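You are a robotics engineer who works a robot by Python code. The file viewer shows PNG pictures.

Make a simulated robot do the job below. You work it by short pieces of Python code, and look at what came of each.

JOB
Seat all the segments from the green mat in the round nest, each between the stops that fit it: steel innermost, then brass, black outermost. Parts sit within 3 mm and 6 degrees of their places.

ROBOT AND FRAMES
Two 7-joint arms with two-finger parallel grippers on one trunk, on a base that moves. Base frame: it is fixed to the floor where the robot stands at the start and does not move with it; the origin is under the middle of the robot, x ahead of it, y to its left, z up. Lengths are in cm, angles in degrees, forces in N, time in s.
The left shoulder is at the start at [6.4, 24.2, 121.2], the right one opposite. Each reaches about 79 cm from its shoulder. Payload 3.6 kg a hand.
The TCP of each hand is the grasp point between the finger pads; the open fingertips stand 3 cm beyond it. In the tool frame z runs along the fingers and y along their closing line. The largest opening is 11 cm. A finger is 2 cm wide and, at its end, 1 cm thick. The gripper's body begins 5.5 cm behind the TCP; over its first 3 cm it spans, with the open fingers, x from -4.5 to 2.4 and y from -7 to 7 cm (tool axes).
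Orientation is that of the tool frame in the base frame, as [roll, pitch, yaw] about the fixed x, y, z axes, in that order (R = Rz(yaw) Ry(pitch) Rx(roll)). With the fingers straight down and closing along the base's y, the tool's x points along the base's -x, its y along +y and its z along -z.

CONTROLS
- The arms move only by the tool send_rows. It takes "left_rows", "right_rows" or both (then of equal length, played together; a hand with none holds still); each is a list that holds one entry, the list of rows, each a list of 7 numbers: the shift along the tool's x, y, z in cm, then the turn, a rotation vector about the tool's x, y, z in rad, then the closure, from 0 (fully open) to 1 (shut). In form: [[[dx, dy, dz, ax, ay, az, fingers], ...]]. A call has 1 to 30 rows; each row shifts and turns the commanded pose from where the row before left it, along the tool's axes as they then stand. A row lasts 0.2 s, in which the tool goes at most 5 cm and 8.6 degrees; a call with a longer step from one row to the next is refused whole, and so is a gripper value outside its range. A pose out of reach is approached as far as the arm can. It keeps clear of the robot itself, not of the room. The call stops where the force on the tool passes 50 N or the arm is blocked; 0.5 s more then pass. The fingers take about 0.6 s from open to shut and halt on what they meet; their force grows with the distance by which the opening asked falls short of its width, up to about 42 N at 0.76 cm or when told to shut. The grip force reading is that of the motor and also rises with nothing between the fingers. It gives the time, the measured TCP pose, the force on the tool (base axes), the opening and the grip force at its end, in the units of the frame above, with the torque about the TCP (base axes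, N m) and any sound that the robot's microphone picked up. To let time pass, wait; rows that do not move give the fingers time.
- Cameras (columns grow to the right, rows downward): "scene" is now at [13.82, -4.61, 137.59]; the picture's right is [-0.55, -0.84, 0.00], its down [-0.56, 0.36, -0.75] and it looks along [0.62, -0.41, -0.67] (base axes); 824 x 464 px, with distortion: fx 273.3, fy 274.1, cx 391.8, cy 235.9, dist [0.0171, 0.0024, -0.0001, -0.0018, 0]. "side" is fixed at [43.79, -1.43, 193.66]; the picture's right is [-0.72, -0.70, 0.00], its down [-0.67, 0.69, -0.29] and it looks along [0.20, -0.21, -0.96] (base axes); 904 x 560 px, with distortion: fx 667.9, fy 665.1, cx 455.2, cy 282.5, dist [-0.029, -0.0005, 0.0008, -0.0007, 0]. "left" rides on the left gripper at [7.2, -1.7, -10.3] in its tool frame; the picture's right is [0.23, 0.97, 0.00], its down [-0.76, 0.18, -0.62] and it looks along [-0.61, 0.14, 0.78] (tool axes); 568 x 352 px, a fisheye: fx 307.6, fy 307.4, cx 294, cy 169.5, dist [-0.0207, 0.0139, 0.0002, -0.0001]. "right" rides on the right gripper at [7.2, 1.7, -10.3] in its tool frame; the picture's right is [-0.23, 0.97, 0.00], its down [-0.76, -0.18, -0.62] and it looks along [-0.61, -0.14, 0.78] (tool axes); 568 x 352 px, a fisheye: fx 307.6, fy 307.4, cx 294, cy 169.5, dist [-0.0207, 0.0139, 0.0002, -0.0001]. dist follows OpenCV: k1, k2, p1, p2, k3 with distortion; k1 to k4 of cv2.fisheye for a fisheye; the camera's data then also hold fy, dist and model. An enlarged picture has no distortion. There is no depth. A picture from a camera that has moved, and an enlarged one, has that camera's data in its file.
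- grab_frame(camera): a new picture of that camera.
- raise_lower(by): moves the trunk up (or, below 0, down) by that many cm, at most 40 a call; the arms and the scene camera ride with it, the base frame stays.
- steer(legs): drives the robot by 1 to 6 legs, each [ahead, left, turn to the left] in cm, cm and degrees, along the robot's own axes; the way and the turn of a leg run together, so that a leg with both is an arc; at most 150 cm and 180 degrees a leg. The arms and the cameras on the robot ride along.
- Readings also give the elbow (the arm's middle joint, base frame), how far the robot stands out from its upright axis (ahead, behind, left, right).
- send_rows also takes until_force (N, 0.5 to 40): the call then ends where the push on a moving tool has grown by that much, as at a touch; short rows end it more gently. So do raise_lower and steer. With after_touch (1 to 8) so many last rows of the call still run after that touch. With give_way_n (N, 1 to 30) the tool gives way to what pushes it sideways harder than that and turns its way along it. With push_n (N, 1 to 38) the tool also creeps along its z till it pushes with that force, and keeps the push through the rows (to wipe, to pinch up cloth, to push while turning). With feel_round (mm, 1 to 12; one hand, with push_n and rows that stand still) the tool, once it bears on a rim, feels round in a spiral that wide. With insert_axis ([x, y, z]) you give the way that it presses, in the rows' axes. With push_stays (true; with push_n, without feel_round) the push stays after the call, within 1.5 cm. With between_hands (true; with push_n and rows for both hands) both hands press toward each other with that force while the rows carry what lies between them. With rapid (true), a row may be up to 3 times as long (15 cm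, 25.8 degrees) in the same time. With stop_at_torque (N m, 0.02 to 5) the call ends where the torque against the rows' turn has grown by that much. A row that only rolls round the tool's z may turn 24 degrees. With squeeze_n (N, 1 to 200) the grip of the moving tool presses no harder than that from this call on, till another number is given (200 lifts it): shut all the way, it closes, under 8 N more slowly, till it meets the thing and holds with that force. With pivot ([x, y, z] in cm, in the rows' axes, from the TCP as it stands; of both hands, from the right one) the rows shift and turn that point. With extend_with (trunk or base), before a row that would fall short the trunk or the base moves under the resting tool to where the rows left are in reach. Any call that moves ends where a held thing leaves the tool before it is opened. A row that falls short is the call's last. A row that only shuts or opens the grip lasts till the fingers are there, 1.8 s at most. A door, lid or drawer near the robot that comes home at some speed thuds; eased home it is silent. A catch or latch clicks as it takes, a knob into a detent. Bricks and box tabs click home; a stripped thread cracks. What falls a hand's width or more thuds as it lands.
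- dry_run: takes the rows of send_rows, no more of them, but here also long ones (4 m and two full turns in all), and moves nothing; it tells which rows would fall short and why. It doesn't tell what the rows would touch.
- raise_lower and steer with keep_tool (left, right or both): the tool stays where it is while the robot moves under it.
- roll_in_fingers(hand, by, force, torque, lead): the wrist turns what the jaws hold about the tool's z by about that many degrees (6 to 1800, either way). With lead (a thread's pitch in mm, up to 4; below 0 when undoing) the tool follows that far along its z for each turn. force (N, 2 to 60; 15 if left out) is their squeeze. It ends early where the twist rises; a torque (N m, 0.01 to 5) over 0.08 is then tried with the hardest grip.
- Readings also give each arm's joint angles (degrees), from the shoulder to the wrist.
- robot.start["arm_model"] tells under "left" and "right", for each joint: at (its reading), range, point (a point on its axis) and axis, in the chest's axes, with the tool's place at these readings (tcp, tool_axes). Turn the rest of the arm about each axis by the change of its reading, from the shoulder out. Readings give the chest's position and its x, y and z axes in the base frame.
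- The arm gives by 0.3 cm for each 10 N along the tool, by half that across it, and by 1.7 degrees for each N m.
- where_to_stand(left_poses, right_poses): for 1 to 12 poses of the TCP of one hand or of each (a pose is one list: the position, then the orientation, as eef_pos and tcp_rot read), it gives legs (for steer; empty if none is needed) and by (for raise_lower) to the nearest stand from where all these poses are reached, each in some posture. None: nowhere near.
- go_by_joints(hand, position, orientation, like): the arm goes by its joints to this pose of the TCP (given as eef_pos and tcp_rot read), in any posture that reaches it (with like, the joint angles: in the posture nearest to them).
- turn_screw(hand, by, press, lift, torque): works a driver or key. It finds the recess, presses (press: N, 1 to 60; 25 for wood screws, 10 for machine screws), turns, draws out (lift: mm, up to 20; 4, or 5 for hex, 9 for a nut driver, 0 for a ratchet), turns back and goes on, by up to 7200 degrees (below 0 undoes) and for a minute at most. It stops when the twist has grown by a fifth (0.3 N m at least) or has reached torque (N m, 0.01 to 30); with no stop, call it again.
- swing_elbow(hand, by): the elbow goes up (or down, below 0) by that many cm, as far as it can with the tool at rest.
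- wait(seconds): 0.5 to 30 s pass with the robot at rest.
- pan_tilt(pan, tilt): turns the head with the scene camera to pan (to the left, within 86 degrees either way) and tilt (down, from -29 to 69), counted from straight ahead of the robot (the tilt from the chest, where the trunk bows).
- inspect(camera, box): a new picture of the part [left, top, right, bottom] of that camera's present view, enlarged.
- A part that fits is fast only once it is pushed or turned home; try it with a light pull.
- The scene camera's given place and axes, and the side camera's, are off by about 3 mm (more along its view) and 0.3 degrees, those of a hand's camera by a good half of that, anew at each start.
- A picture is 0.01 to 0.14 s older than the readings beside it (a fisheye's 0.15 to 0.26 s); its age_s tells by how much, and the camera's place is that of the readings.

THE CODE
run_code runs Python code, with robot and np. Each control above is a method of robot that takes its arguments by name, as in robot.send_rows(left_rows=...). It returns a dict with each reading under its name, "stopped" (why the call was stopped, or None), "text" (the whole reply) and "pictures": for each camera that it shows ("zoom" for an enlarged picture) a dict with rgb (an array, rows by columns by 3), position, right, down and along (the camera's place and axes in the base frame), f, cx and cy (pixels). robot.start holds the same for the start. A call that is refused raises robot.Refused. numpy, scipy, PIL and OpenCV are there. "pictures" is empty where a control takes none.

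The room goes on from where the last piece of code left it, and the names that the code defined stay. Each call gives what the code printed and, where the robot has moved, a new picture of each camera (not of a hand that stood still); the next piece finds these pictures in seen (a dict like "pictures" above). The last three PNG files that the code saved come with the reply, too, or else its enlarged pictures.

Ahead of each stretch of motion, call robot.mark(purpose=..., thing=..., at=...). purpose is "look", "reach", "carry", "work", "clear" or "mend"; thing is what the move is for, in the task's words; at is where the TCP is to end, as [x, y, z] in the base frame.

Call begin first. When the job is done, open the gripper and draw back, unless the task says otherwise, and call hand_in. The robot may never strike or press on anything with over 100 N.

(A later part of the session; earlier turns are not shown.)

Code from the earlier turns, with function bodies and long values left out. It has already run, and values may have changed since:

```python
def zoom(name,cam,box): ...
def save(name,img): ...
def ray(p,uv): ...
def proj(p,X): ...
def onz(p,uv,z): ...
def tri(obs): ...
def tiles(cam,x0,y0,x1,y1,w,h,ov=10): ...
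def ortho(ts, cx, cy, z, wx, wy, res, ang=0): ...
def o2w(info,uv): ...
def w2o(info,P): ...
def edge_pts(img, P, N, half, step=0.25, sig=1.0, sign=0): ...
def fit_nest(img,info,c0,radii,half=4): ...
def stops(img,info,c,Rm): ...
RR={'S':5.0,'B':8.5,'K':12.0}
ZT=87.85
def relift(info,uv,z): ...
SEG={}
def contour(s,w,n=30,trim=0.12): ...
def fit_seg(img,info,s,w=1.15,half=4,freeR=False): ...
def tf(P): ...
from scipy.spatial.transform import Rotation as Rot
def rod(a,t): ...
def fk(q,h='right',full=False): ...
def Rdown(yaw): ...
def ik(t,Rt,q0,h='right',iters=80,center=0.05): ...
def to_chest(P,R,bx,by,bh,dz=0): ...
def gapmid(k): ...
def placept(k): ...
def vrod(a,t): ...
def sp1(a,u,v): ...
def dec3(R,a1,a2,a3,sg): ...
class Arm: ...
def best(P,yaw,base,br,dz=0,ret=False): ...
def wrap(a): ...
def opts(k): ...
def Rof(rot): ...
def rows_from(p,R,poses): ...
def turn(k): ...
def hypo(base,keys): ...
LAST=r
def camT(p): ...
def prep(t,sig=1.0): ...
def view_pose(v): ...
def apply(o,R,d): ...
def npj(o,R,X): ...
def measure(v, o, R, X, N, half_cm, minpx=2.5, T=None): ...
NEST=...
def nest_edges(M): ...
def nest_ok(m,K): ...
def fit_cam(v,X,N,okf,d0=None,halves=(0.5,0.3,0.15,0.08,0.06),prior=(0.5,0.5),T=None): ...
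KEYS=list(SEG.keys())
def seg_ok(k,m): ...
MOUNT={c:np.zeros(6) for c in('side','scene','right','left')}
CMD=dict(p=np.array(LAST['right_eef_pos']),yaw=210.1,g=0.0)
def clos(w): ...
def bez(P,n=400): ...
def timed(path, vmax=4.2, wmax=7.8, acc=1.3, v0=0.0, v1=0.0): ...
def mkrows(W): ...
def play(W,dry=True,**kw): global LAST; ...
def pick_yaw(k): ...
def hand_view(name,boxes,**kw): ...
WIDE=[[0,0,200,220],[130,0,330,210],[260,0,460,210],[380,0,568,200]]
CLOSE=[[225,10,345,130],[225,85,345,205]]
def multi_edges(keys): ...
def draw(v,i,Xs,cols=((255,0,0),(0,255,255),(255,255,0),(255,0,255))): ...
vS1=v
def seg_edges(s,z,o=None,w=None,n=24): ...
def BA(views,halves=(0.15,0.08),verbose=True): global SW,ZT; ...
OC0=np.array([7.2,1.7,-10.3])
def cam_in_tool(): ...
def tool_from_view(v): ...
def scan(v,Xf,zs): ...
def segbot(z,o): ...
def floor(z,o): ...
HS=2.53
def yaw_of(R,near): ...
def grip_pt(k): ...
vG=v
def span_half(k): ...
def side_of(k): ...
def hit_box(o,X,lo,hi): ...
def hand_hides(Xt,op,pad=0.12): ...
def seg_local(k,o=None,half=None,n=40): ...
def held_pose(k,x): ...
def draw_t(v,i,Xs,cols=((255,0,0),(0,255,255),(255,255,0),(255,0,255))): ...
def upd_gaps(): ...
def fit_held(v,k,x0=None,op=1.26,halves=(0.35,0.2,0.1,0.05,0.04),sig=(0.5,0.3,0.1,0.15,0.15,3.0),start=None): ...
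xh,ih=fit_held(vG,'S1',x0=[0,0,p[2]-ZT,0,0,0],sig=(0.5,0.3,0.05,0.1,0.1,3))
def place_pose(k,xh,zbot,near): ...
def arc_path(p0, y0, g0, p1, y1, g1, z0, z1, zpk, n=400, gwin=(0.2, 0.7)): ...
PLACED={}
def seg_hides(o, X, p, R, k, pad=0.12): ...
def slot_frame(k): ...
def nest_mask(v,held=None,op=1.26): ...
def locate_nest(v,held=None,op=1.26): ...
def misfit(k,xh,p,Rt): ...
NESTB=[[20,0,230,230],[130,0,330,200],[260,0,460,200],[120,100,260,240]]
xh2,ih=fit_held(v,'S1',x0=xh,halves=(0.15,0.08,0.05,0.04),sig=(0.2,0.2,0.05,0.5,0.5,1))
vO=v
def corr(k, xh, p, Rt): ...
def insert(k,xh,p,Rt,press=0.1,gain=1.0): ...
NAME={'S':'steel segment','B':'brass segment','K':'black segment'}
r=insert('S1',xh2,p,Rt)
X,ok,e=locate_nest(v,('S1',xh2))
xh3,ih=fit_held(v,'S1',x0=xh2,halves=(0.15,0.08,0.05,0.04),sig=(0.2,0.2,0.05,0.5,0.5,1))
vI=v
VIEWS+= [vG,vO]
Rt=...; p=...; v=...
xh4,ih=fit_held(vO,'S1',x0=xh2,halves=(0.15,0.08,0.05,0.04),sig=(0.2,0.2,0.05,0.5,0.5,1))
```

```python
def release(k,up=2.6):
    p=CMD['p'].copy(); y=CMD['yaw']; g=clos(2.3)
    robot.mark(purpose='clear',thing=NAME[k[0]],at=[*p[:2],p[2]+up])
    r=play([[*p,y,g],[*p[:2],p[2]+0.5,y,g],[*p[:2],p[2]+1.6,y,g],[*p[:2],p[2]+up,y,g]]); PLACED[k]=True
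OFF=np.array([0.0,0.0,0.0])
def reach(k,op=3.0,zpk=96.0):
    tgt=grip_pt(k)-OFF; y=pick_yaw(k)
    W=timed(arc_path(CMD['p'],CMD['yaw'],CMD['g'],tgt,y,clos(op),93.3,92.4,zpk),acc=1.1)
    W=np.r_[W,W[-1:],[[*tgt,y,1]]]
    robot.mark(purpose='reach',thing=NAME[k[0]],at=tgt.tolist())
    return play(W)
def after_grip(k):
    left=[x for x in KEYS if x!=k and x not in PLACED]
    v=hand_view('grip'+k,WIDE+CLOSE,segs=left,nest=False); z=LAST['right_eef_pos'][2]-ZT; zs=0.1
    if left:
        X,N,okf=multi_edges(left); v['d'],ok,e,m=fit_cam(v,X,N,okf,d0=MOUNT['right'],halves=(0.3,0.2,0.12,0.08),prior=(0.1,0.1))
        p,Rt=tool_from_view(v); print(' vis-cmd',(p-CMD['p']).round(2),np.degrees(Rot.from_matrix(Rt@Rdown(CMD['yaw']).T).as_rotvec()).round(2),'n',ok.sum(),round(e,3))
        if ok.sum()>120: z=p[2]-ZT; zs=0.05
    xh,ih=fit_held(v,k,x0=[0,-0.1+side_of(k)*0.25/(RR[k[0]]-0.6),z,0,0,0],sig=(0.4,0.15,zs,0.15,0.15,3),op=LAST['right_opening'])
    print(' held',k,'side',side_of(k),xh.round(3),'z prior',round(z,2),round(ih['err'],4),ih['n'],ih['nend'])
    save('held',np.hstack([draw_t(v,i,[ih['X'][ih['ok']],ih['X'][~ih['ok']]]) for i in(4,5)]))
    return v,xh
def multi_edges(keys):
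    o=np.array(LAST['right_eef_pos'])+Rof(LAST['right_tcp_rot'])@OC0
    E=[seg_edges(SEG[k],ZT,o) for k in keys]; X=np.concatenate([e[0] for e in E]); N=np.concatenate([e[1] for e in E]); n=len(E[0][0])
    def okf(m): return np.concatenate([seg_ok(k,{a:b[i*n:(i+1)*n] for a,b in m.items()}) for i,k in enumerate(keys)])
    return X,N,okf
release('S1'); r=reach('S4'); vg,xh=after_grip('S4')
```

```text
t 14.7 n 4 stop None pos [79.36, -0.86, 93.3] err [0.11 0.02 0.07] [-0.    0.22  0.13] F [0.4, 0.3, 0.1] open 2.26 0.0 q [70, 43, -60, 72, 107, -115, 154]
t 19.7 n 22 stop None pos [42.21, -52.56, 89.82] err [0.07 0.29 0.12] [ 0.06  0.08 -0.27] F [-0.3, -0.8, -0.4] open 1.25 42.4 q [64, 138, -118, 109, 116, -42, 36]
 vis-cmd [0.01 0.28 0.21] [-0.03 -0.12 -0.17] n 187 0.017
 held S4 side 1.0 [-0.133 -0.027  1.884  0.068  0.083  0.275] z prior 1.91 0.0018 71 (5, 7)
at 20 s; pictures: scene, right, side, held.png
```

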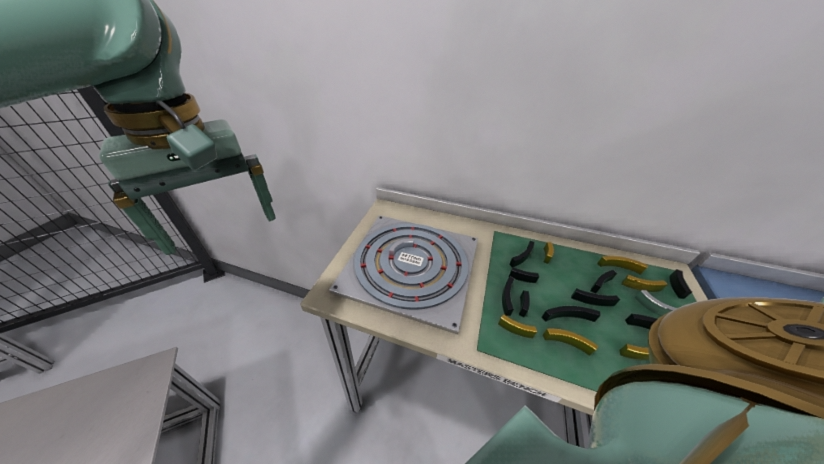

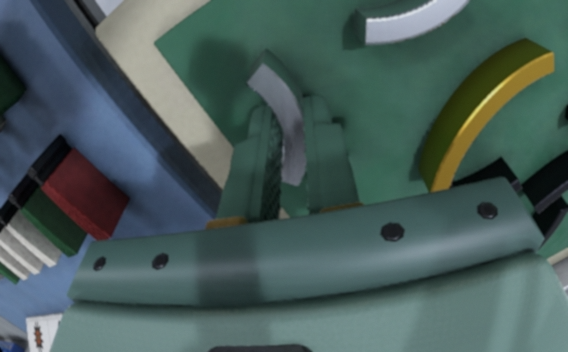

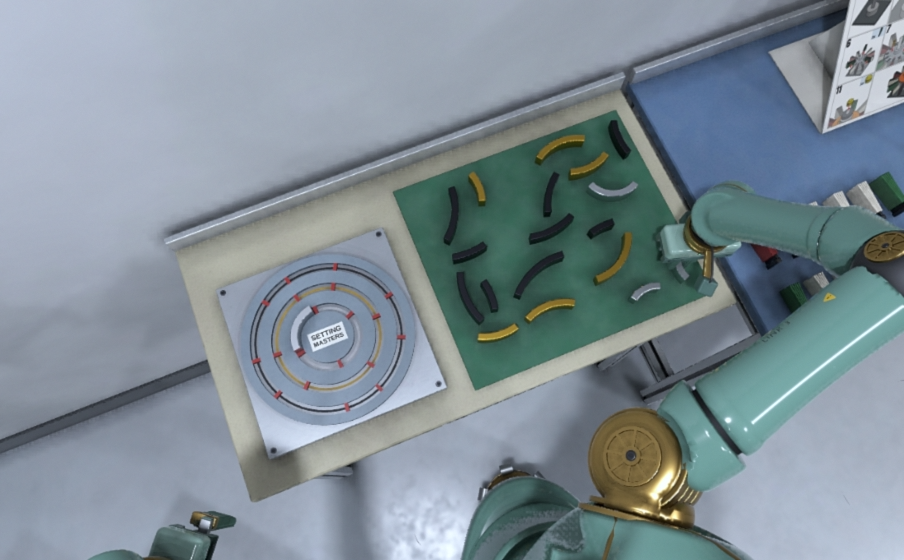

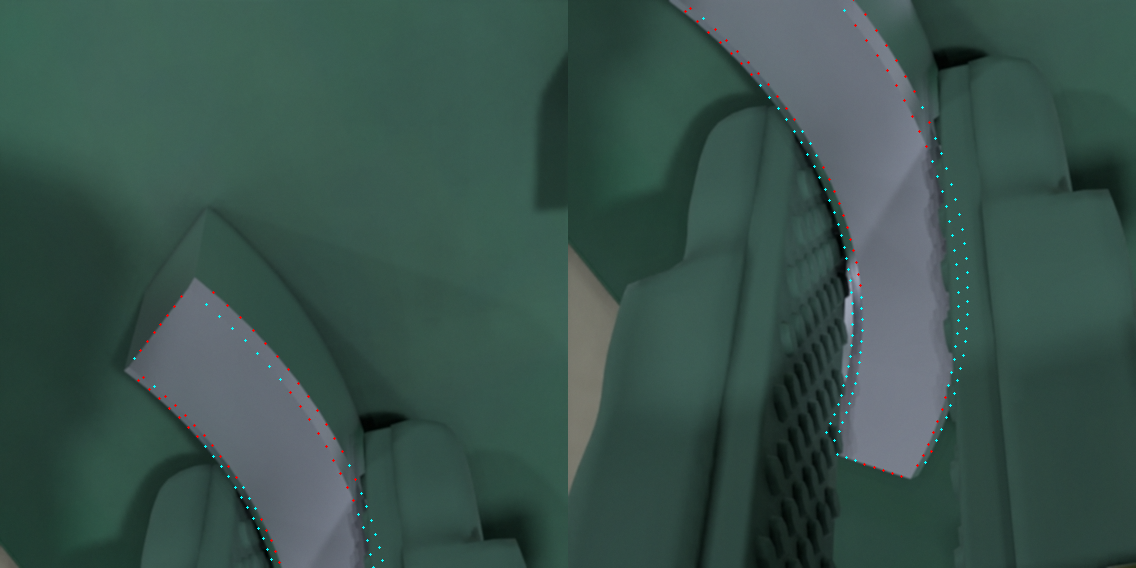

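```python
NOFF=np.array([0.12,0.08,0.11,-0.12]); DATA=[]
def carry(k,xh,h=0.5,zpk=97.3):
    tgt,y=place_pose(k,xh,NEST['z']+h,CMD['yaw']+turn(k)); tgt=tgt-NOFF[:3]; y=y-NOFF[3]
    W=timed(arc_path(CMD['p'],CMD['yaw'],1,tgt,y,1,92.3,94.0,zpk),acc=1.0); W=np.r_[W,W[-1:]]
    robot.mark(purpose='carry',thing=NAME[k[0]],at=[*tgt[:2],tgt[2]-h-0.8])
    return play(W)
def check(k,xh,name='over'):
    v=hand_view(name+k,NESTB+CLOSE); op=LAST['right_opening']; X,ok,e=locate_nest(v,(k,xh),op); p,Rt=tool_from_view(v)
    er=np.degrees(Rot.from_matrix(Rt@Rdown(CMD['yaw']).T).as_rotvec())
    print(' nest fit',ok.sum(),round(e,4),'vis-cmd',(p-CMD['p']).round(3),er.round(2))
    x2,ih=fit_held(v,k,x0=xh,halves=(0.15,0.08,0.05,0.04),sig=(0.2,0.2,0.04,0.4,0.4,1),op=op); print(' held',x2.round(3),round(ih['err'],4),ih['n'],ih['nend'])
    mf=misfit(k,x2,p,Rt); print(' misfit d',mf['d'].round(3),'ang %.2f'%mf['ang'],'tilt',mf['tilt'].round(2),'above floor %.2f'%(mf['zb']-NEST['z']+0.8),'pts',mf['pts'].round(3).tolist())
    DATA.append(dict(k=k,name=name,cmd=CMD['p'].copy(),yaw=CMD['yaw'],e=p-CMD['p'],er=er,q=LAST['right_joint angles'],mf=mf))
    save('chk',np.hstack([draw(v,i,[X[ok],(ih['X'][ih['ok']])@Rt.T+p]) for i in(4,5)]))
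    return v,x2,p,Rt,mf
k='S4'; carry(k,xh); vo,xh2,p,Rt,mf=check(k,xh)
```

```text
t 24.4 n 22 stop None pos [72.26, 1.3, 92.12] err [0.05 0.27 0.09] [-0.1   0.17 -0.18] F [-0.1, 0.3, -1.6] open 1.25 41.8 q [53, 39, -41, 91, 106, -134, 82]
 nest fit 695 0.0045 vis-cmd [-0.052  0.155  0.169] [ 0.03  0.15 -0.03]
 held [-0.12  -0.042  1.884  0.248  0.219  0.372] 0.0017 69 (5, 8)
 misfit d [0.131 0.145] ang -0.01 tilt [ 0.15 -0.34] above floor 1.36 pts [[0.02, 0.194], [0.133, 0.142], [0.193, 0.035]]
at 24 s; pictures: scene, right, side, chk.png
```

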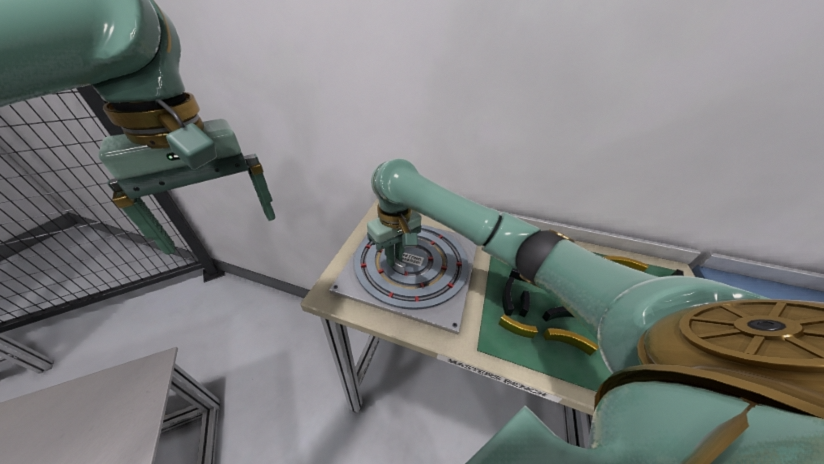

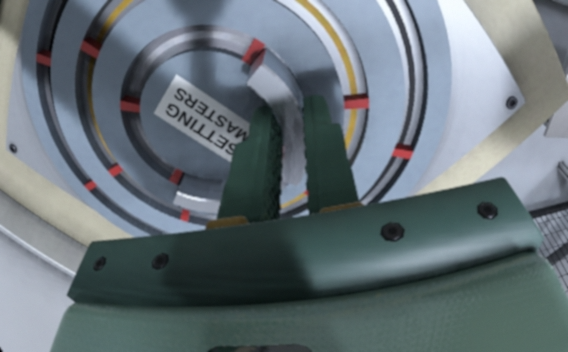

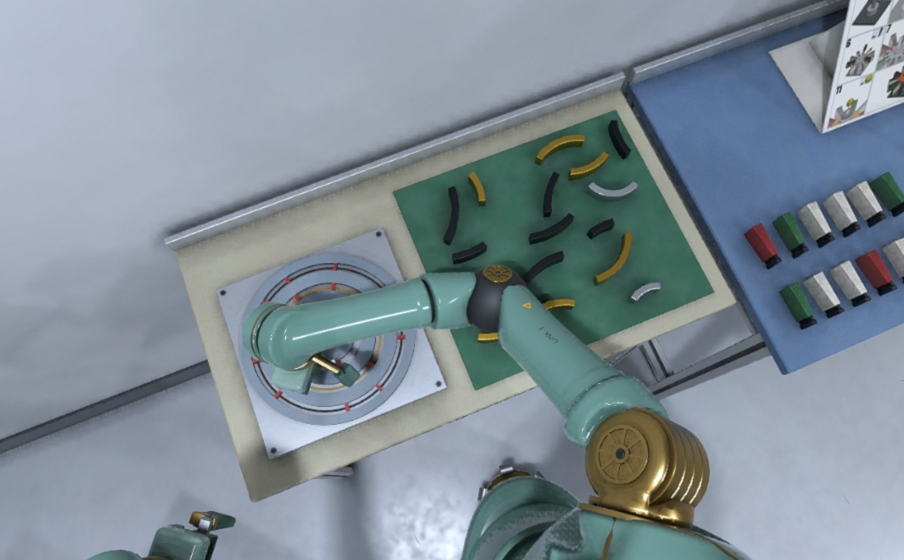

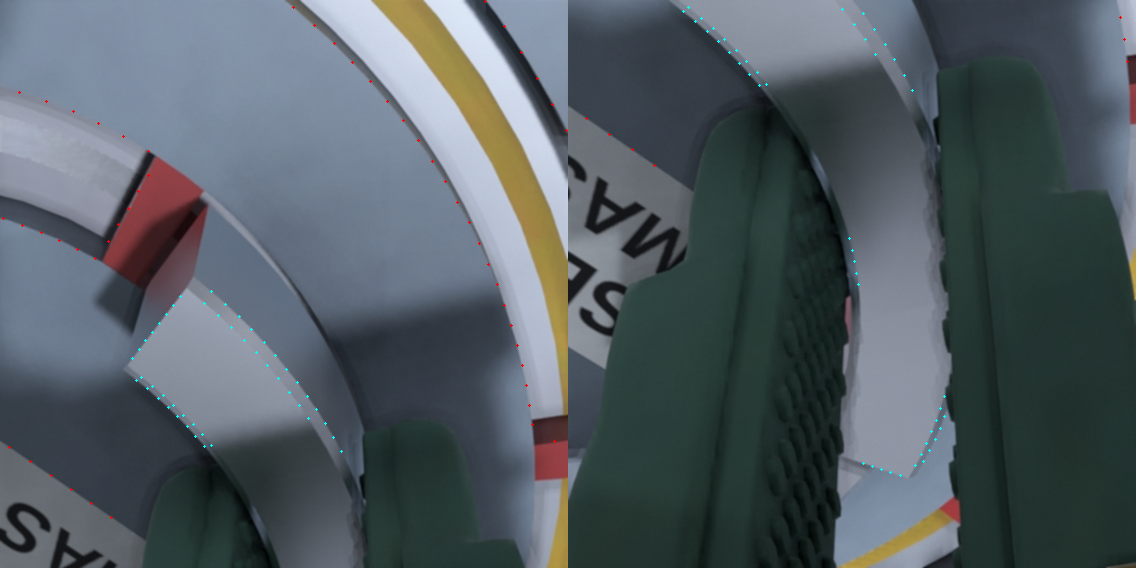

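```python
def align(k,xh,p,Rt,h=0.2,gain=1.0):
    dxy,dy,drop,mf=corr(k,xh,p,Rt); q=CMD['p'][:2]+gain*dxy; y=CMD['yaw']+gain*dy; z=CMD['p'][2]-max(0,drop-0.8-h)
    print('align',dxy.round(3),round(dy,2),'down',round(CMD['p'][2]-z,2))
    robot.mark(purpose='carry',thing=NAME[k[0]],at=[*q,CMD['p'][2]-drop])
    return play([[*q,(z+CMD['p'][2])/2,y,1],[*q,z,y,1]])
align(k,xh2,p,Rt); vo,xh2,p,Rt,mf=check(k,xh2,'al')
```

```text
align [ 0.191 -0.044] 0.01 down 0.36
t 25.1 n 2 stop None pos [72.59, 1.25, 91.78] err [0.19 0.26 0.11] [-0.1   0.17 -0.19] F [-0.1, -0.3, -1.7] open 1.25 42.1 q [53, 39, -40, 90, 105, -134, 81]
 nest fit 612 0.0043 vis-cmd [-0.023  0.035  0.346] [-0.02  0.21 -0.1 ]
 held [-0.123 -0.069  1.902  0.666  0.737  1.047] 0.004 62 (4, 8)
 misfit d [-0.165  0.06 ] ang -0.73 tilt [ 0.57 -0.93] above floor 1.16 pts [[-0.206, -0.068], [-0.165, 0.062], [-0.055, 0.135]]
at 25 s; pictures: scene, side, chk.png
```

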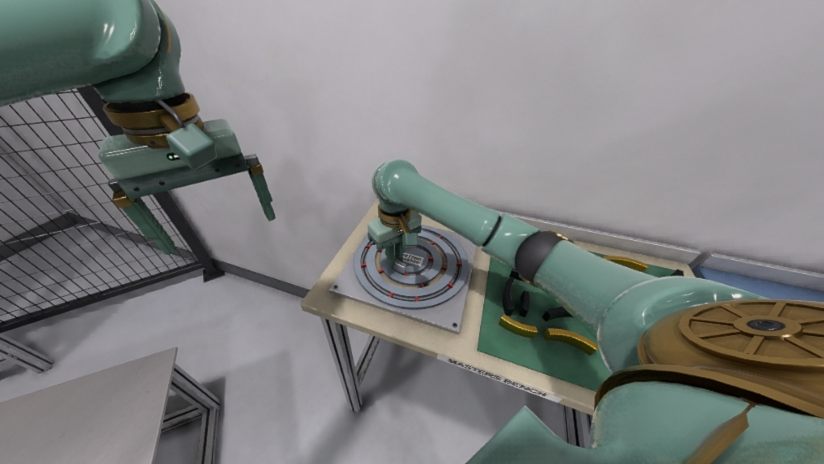

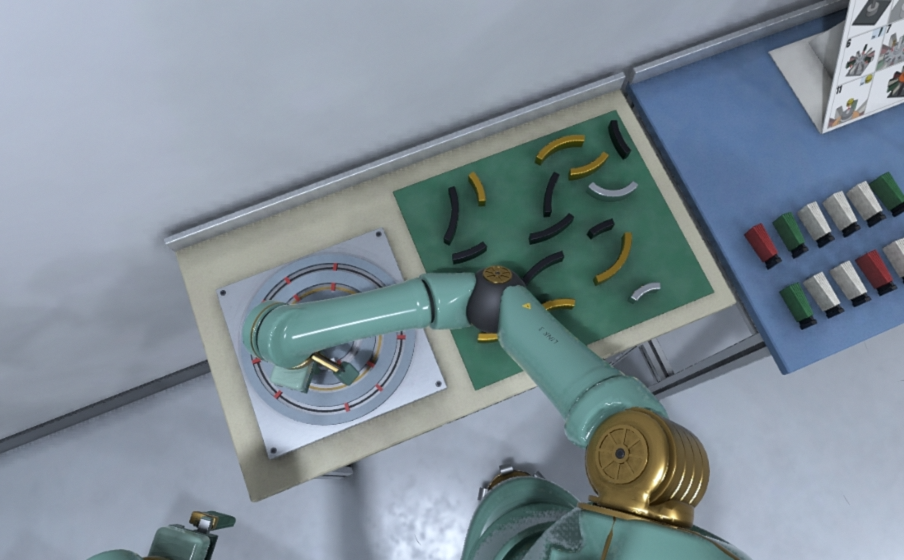

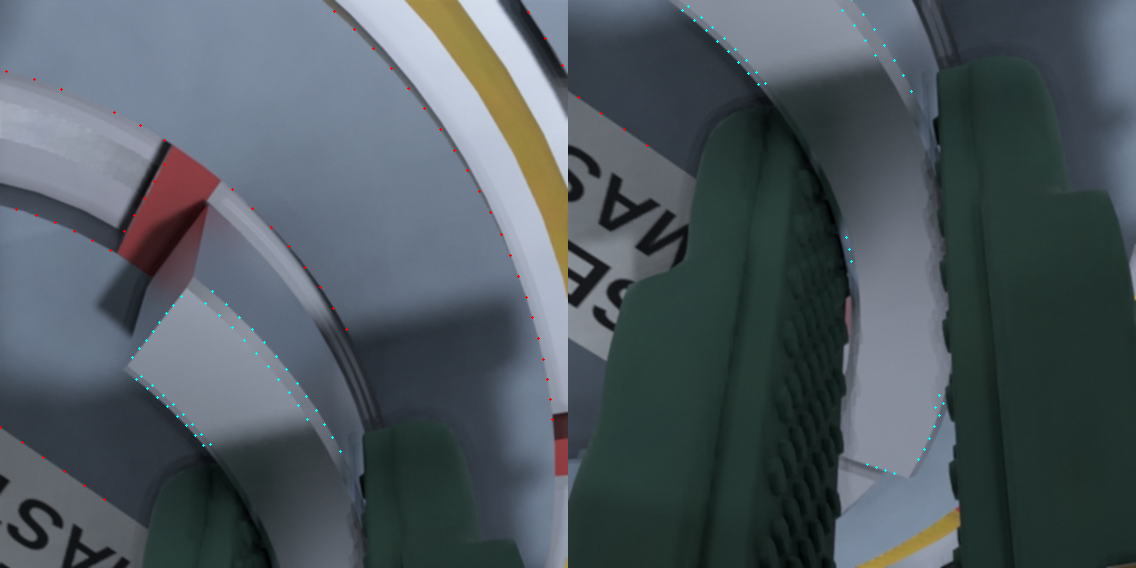

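```python
print(vo['tiles'][0]['age_s'],[t['position'] for t in vo['tiles']][::5])
g=robot.grab_frame(camera='right'); print(g['text'][:300])
v2=hand_view('re',NESTB+CLOSE); X,ok,e=locate_nest(v2,(k,xh),1.25); p,Rt=tool_from_view(v2); print(v2['tiles'][0]['age_s'],v2['tiles'][0]['position'],ok.sum(),e,(p-CMD['p']).round(3),v2['d'].round(2),vo['d'].round(2))
print(misfit(k,xh,p,Rt))
for i in range(6): print(i,np.abs(v2['tiles'][i]['rgb'].astype(float)-vo['tiles'][i]['rgb']).mean().round(2))
```

```text
0.218 [array([ 65.32,  -0.9 , 102.16]), array([ 65.32,  -0.9 , 102.16])]
taken
0.218 [ 65.32  -0.9  102.16] 661 0.004594646306272578 [-0.024  0.034  0.345] [-0.18  0.15  0.25 -0.09  0.11 -0.05] [-0.18  0.16  0.25 -0.07  0.1  -0.05]
{'d': array([-0.09704171,  0.02057594]), 'ang': np.float64(0.03665621040705177), 'tilt': array([-0.02255011, -0.26194391]), 'zb': np.float64(87.60268834948724), 'pts': array([[-0.08761209, -0.04240219],
       [-0.09699853,  0.02098307],
       [-0.06618594,  0.07675111]]), 'worst': np.float64(0.09699853409748549)}
0 3.39
1 0.81
2 15.98
3 7.31
4 2.26
5 5.76
at 25 s; pictures: 189_zoom.png, 190_zoom.png, 191_zoom.png
```

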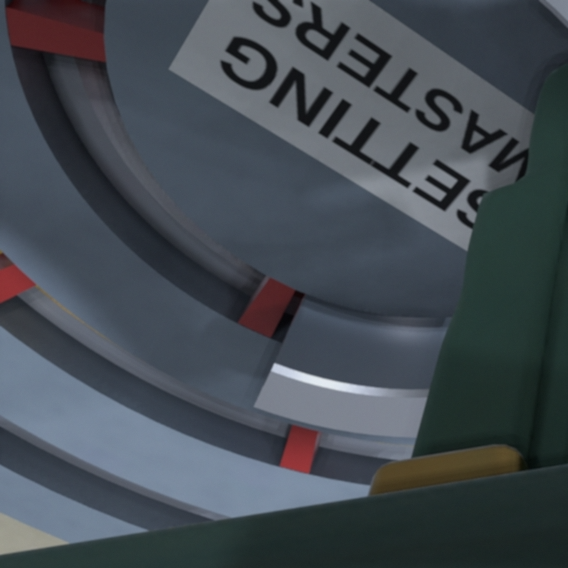

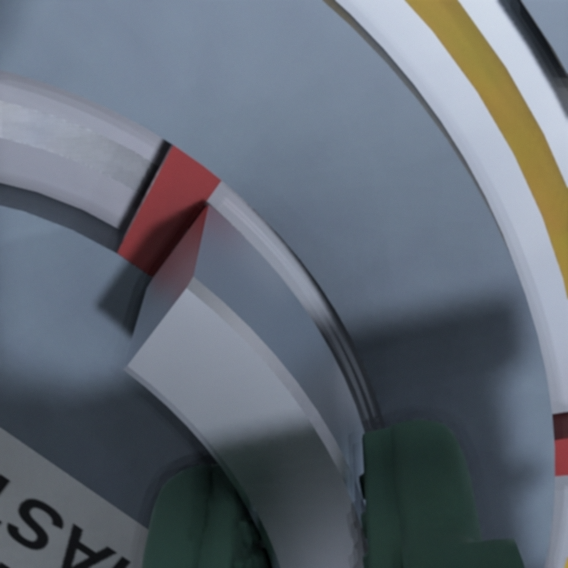

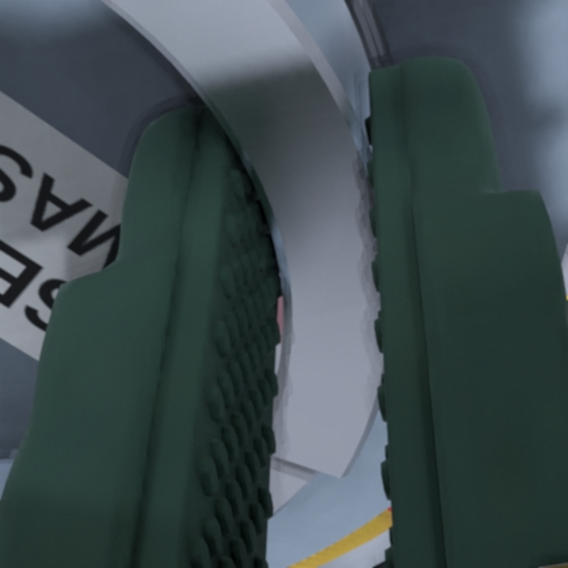

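```python
LAST=robot.wait(seconds=0.5); print(LAST['right_eef_pos'],LAST['right_tcp_rot'])
def check(k,xh,name='over'):
    v=hand_view(name+k,NESTB+CLOSE); op=LAST['right_opening']; X,ok,e=locate_nest(v,(k,xh),op); p,Rt=tool_from_view(v)
    er=np.degrees(Rot.from_matrix(Rt@Rdown(CMD['yaw']).T).as_rotvec())
    print(' nest fit',ok.sum(),round(e,4),'vis-cmd',(p-CMD['p']).round(3),er.round(2))
    x2,ih=fit_held(v,k,x0=xh,halves=(0.1,0.05,0.04),sig=(0.1,0.1,0.01,0.05,0.05,0.7),op=op); print(' held change',(x2-xh).round(3),round(ih['err'],4),ih['n'],ih['nend'])
    for nm,x in(('mat',xh),('refit',x2)):
        mf=misfit(k,x,p,Rt); print(' misfit',nm,'d',mf['d'].round(3),'ang %.2f'%mf['ang'],'tilt',mf['tilt'].round(2),'above floor %.2f'%(mf['zb']-NEST['z']+0.8),'worst %.3f'%mf['worst'])
    DATA.append(dict(k=k,name=name,cmd=CMD['p'].copy(),yaw=CMD['yaw'],e=p-CMD['p'],er=er,q=LAST['right_joint angles'],mf=mf))
    save('chk',np.hstack([draw(v,i,[X[ok],(ih['X'][ih['ok']])@Rt.T+p]) for i in(4,5)]))
    return v,x2,p,Rt,mf
vo,xh2,p,Rt,mf=check(k,xh,'al2')
```

```text
[72.58, 1.24, 91.77] [-180.0, -0.2, -150.5]
 nest fit 623 0.0041 vis-cmd [0.005 0.042 0.184] [-0.01  0.15 -0.06]
 held change [ 0.01  -0.017  0.005  0.003  0.019  0.067] 0.0025 70 (5, 8)
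 misfit mat d [-0.106 -0.012] ang 0.07 tilt [ 0.   -0.22] above floor 1.01 worst 0.106
 misfit refit d [-0.122 -0.001] ang -0.00 tilt [ 0.   -0.24] above floor 1.01 worst 0.122
at 26 s; pictures: scene, side, chk.png
```

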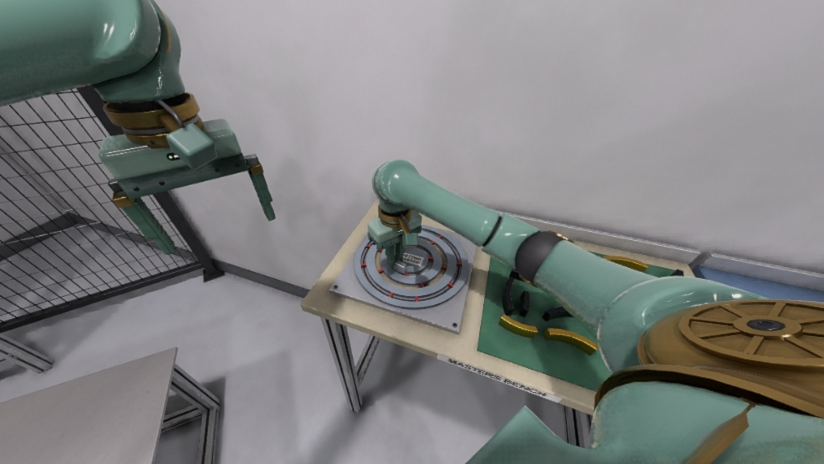

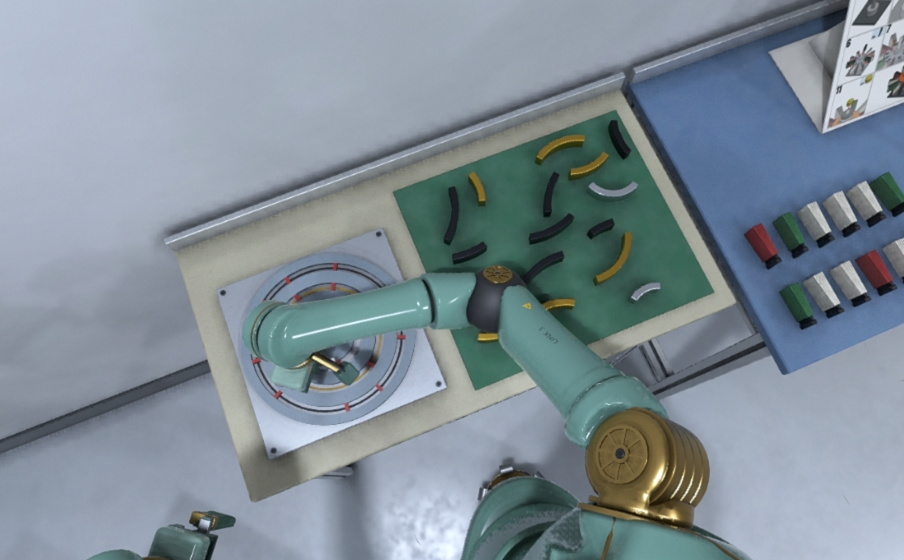

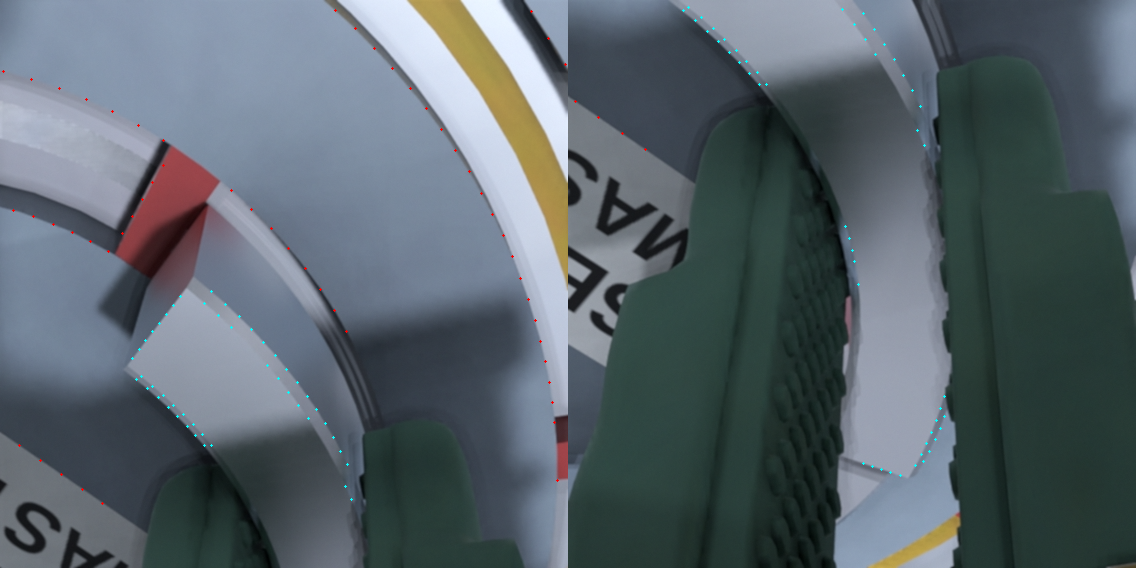

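```python
def insert(k,xh,p,Rt,press=0.08,gain=1.0):
    dxy,dy,drop,mf=corr(k,xh,p,Rt); q=CMD['p'][:2]+gain*dxy; y=CMD['yaw']+gain*dy; z=CMD['p'][2]
    rim=drop-0.8; zs=[max(rim-0.3,0.03),max(rim-0.12,0.08),rim+0.1,rim+0.45,drop-0.05,drop+press,drop+press,drop+press]
    print('correct',dxy.round(3),round(dy,2),'drop',round(drop,2))
    robot.mark(purpose='carry',thing=NAME[k[0]],at=[*q,z-drop])
    return play([[*q,z-d,y,1] for d in zs],until_force=8)
r=insert(k,(xh+xh2)/2,p,Rt); print(r.get('right_mean force')); vi,xh3,p,Rt,mf=check(k,xh,'in')
```

```text
correct [-0.062  0.096] -0.03 drop 1.01
t 27.3 n 8 stop None pos [72.36, 1.32, 90.86] err [0.02 0.24 0.28] [-0.05  0.09 -0.16] F [0.7, -0.4, 4.3] open 1.25 41.6 q [52, 38, -40, 90, 103, -132, 80]
[0.27, -0.5, 4.39]
 nest fit 667 0.0039 vis-cmd [-0.062 -0.     0.353] [ 0.03  0.08 -0.03]
 held change [ 0.011 -0.018  0.004  0.003  0.015  0.073] 0.002 67 (5, 8)
 misfit mat d [0.003 0.067] ang 0.06 tilt [ 0.01 -0.14] above floor 0.09 worst 0.067
 misfit refit d [-0.015  0.078] ang -0.01 tilt [ 0.01 -0.15] above floor 0.09 worst 0.079
at 27 s; pictures: scene, right, side, chk.png
```

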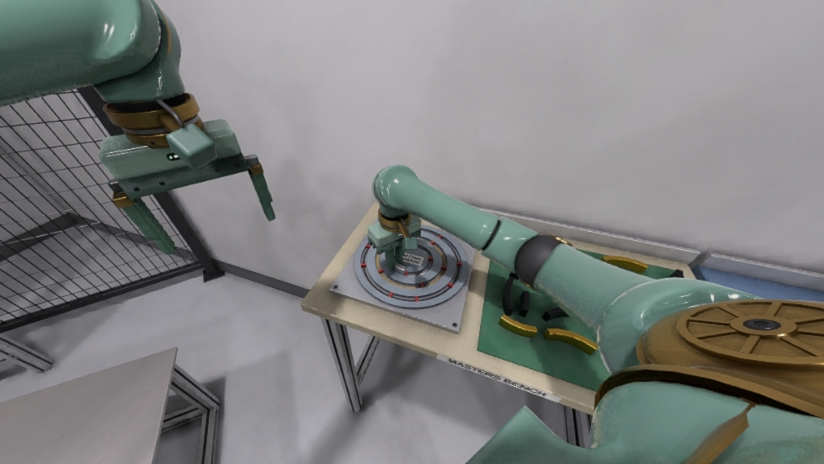

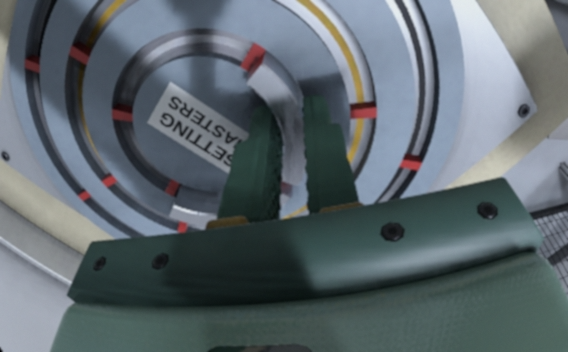

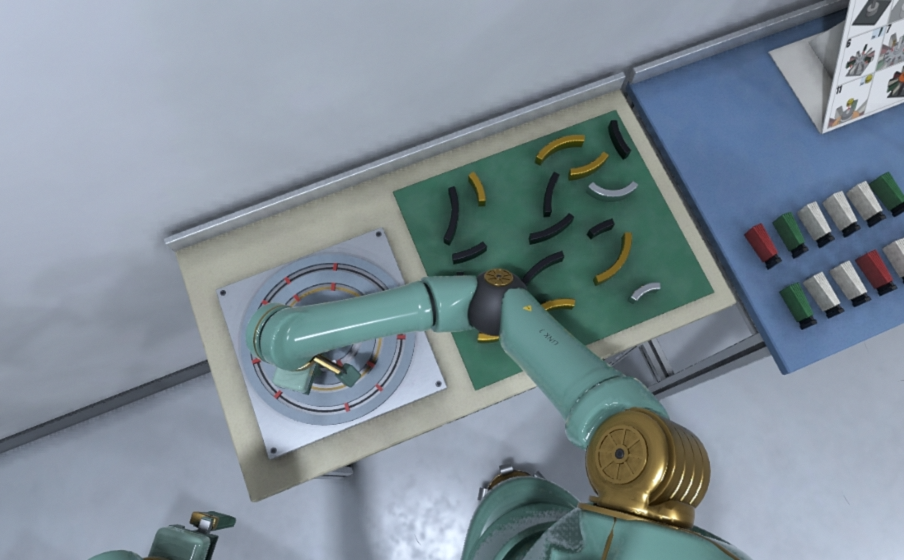

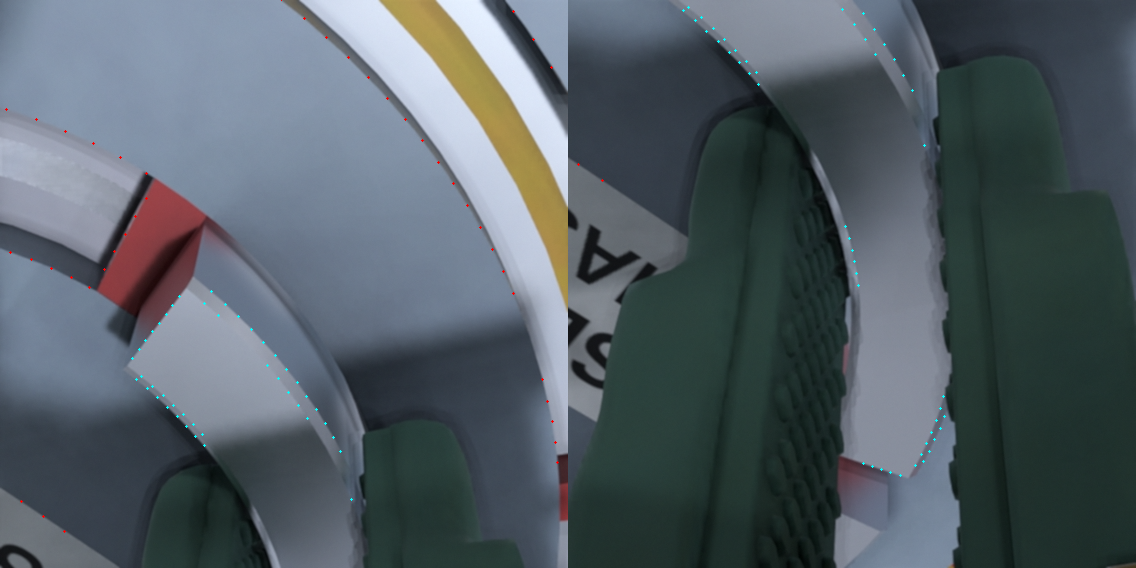

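```python
release('S4'); OFF=np.array([0.0,0.15,0.15]); k='S2'; r=reach(k); vg,xh=after_grip(k)
```

```text
t 29.2 n 4 stop None pos [72.4, 1.28, 93.2] err [0.06 0.2  0.02] [-0.19  0.12 -0.16] F [-0.1, -0.3, -0.5] open 2.32 0.0 q [55, 40, -42, 91, 108, -135, 84]
t 34.0 n 21 stop None pos [58.05, -54.66, 89.92] err [0.08 0.31 0.37] [ 0.14  0.29 -0.1 ] F [-0.7, 0.7, 0.4] open 1.26 42.0 q [51, 116, -99, 84, 138, -52, -50]
 vis-cmd [0.   0.19 0.39] [0.29 0.24 0.02] n 244 0.012
 held S2 side 1.0 [-0.028 -0.075  2.034  0.041  0.18  -0.472] z prior 1.94 0.0035 45 (0, 8)
at 34 s; pictures: scene, right, side, held.png
```

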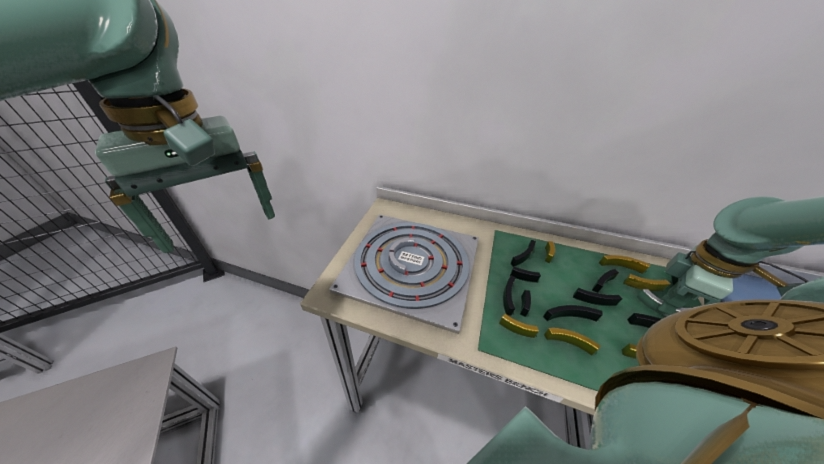

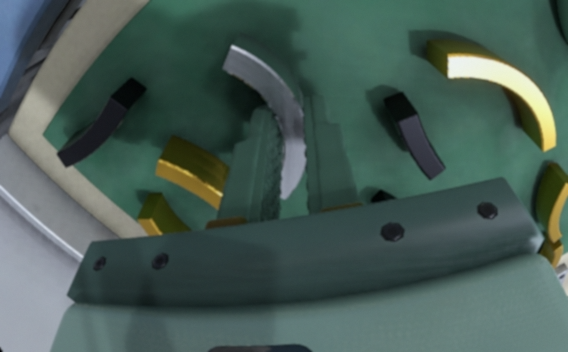

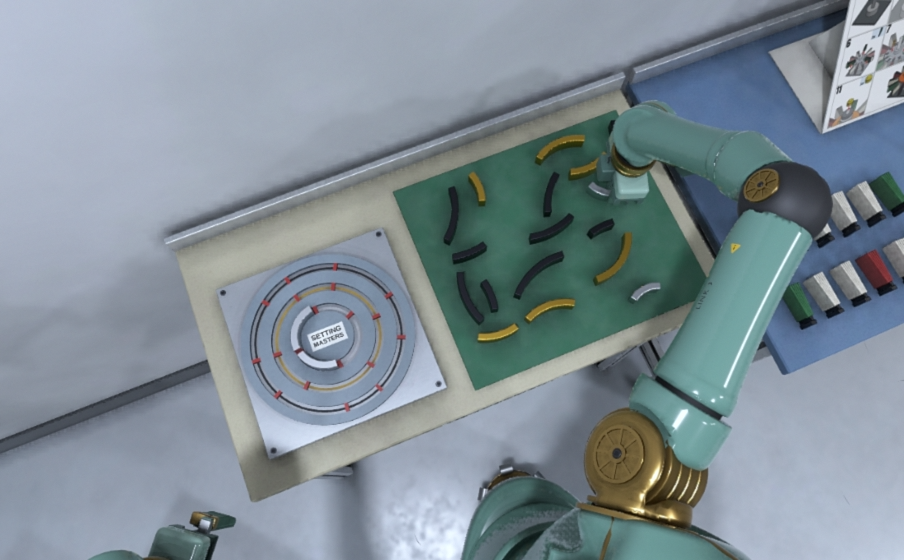

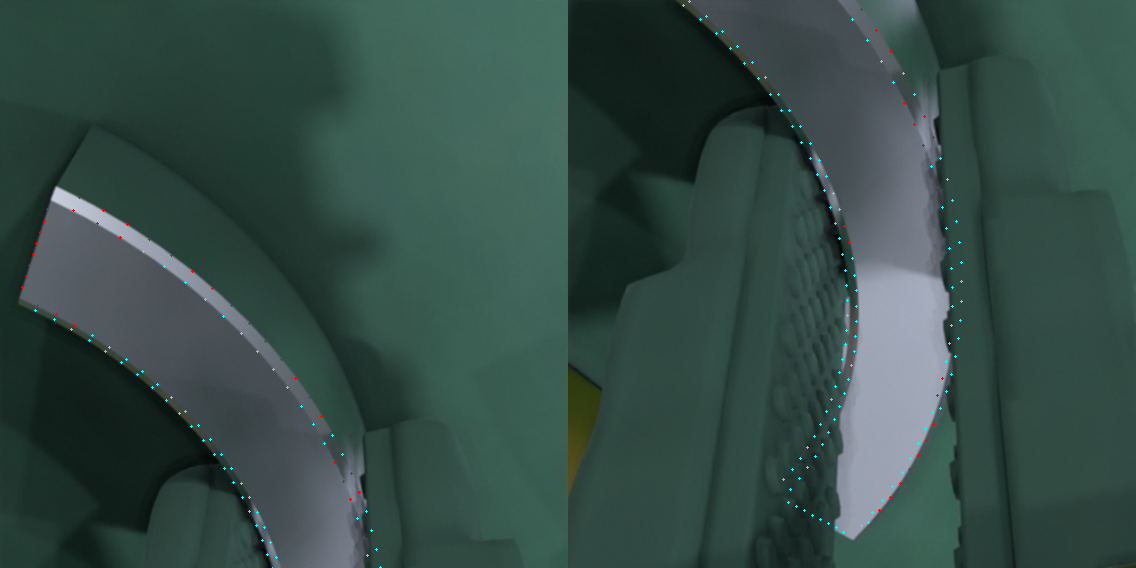

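```python
def seg_ok(k,m):
    Ci=m['Cin']
    if k[0]=='B': c=(Ci[:,0]>Ci[:,2]+25)&(Ci[:,0]>Ci[:,1]-3)
    elif k[0]=='K': c=(Ci.max(1)<110)&(Ci[:,1]<Ci[:,0]+6)&(Ci[:,1]<Ci[:,2]+3)
    else: c=(Ci.mean(1)>45)&(Ci[:,2]>=Ci[:,1]-2)
    return c&(m['S']>1.8)
p,Rt=tool_from_view(vg)
for zs in (0.01,0.05,0.3):
    x_,ih=fit_held(vg,k,x0=[0,-0.04,p[2]-ZT,0,0,0],sig=(0.4,0.15,zs,0.15,0.15,3),op=1.26); print(x_.round(3),round(ih['err'],4),ih['n'],ih['nend'])
xh,ih=fit_held(vg,k,x0=[0,-0.04,p[2]-ZT,0,0,0],sig=(0.4,0.15,0.05,0.15,0.15,3),op=1.26)
def foot(k,x):
    p,R=held_pose(k,x); s=dict(R=RR[k[0]],m=np.zeros(2),phi=0.,half=span_half(k)); X,N=seg_edges(s,0.,None,w=1.2,n=40); X[:,2]=-HS; return X@R.T+p
save('held',np.hstack([draw_t(vg,i,[ih['X'][ih['ok']],ih['X'][~ih['ok']],foot(k,xh)]) for i in(4,5)]))
print(LAST['chest position'],LAST['chest axes'],LAST['trunk travel left (down, up)'])
```

```text
[-0.011 -0.053  1.942  0.026  0.063 -0.494] 0.0015 79 (0, 8)
[-0.013 -0.055  1.952  0.027  0.098 -0.497] 0.002 75 (0, 8)
[-0.03  -0.075  2.043  0.079  0.198 -0.542] 0.0048 72 (0, 8)
[17.2, 3.45, 121.01] [[0.8599, 0.4942, -0.1278], [-0.4982, 0.867, 0.0001], [0.1108, 0.0636, 0.9918]] [-32.7, 43.6]
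at 34 s; pictures: held.png
```

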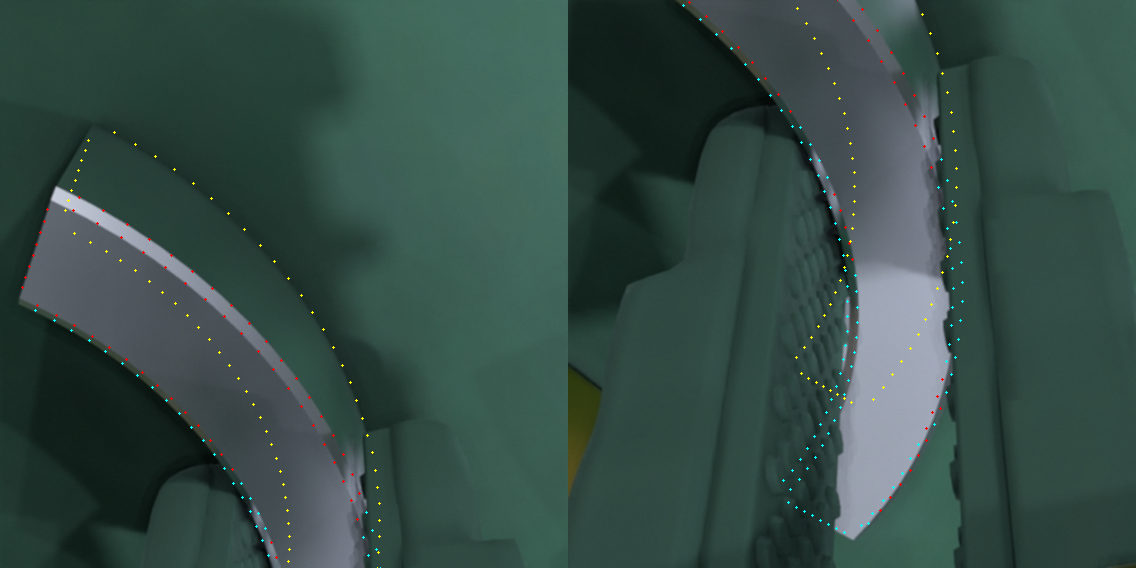

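```python
def resync(v,g=0.8):
    p,Rt=tool_from_view(v); CMD['p']=CMD['p']+g*(p-CMD['p'])
NOFF=np.array([0,0,0,0.]); OFF=np.zeros(3)
def carry(k,xh,h=0.45,zpk=97.3):
    tgt,y=place_pose(k,xh,NEST['z']+h,CMD['yaw']+turn(k)); tgt=tgt-NOFF[:3]; y=y-NOFF[3]
    W=timed(arc_path(CMD['p'],CMD['yaw'],1,tgt,y,1,92.3,94.0,zpk),acc=1.0); W=np.r_[W,W[-1:],W[-1:],W[-1:]]
    robot.mark(purpose='carry',thing=NAME[k[0]],at=[*tgt[:2],tgt[2]-h-0.8])
    return play(W)
resync(vg); carry(k,xh,h=0.55); vo,xh2,p,Rt,mf=check(k,xh)
```

```text
t 38.3 n 21 stop None pos [71.11, -6.12, 92.1] err [ 0.28  0.07 -0.16] [0.24 0.17 0.06] F [-0.3, -0.2, -1.5] open 1.26 42.2 q [48, 54, -41, 101, 109, -124, -20]
 nest fit 620 0.0054 vis-cmd [ 0.158 -0.314 -0.084] [0.24 0.31 0.14]
 held change [-0.006  0.002 -0.     0.002 -0.001 -0.486] 0.0023 95 (0, 8)
 misfit mat d [0.065 0.322] ang 0.14 tilt [-0.09  0.27] above floor 1.27 worst 0.317
 misfit refit d [0.066 0.316] ang 0.63 tilt [-0.08  0.27] above floor 1.27 worst 0.311
at 38 s; pictures: scene, right, side, chk.png
```

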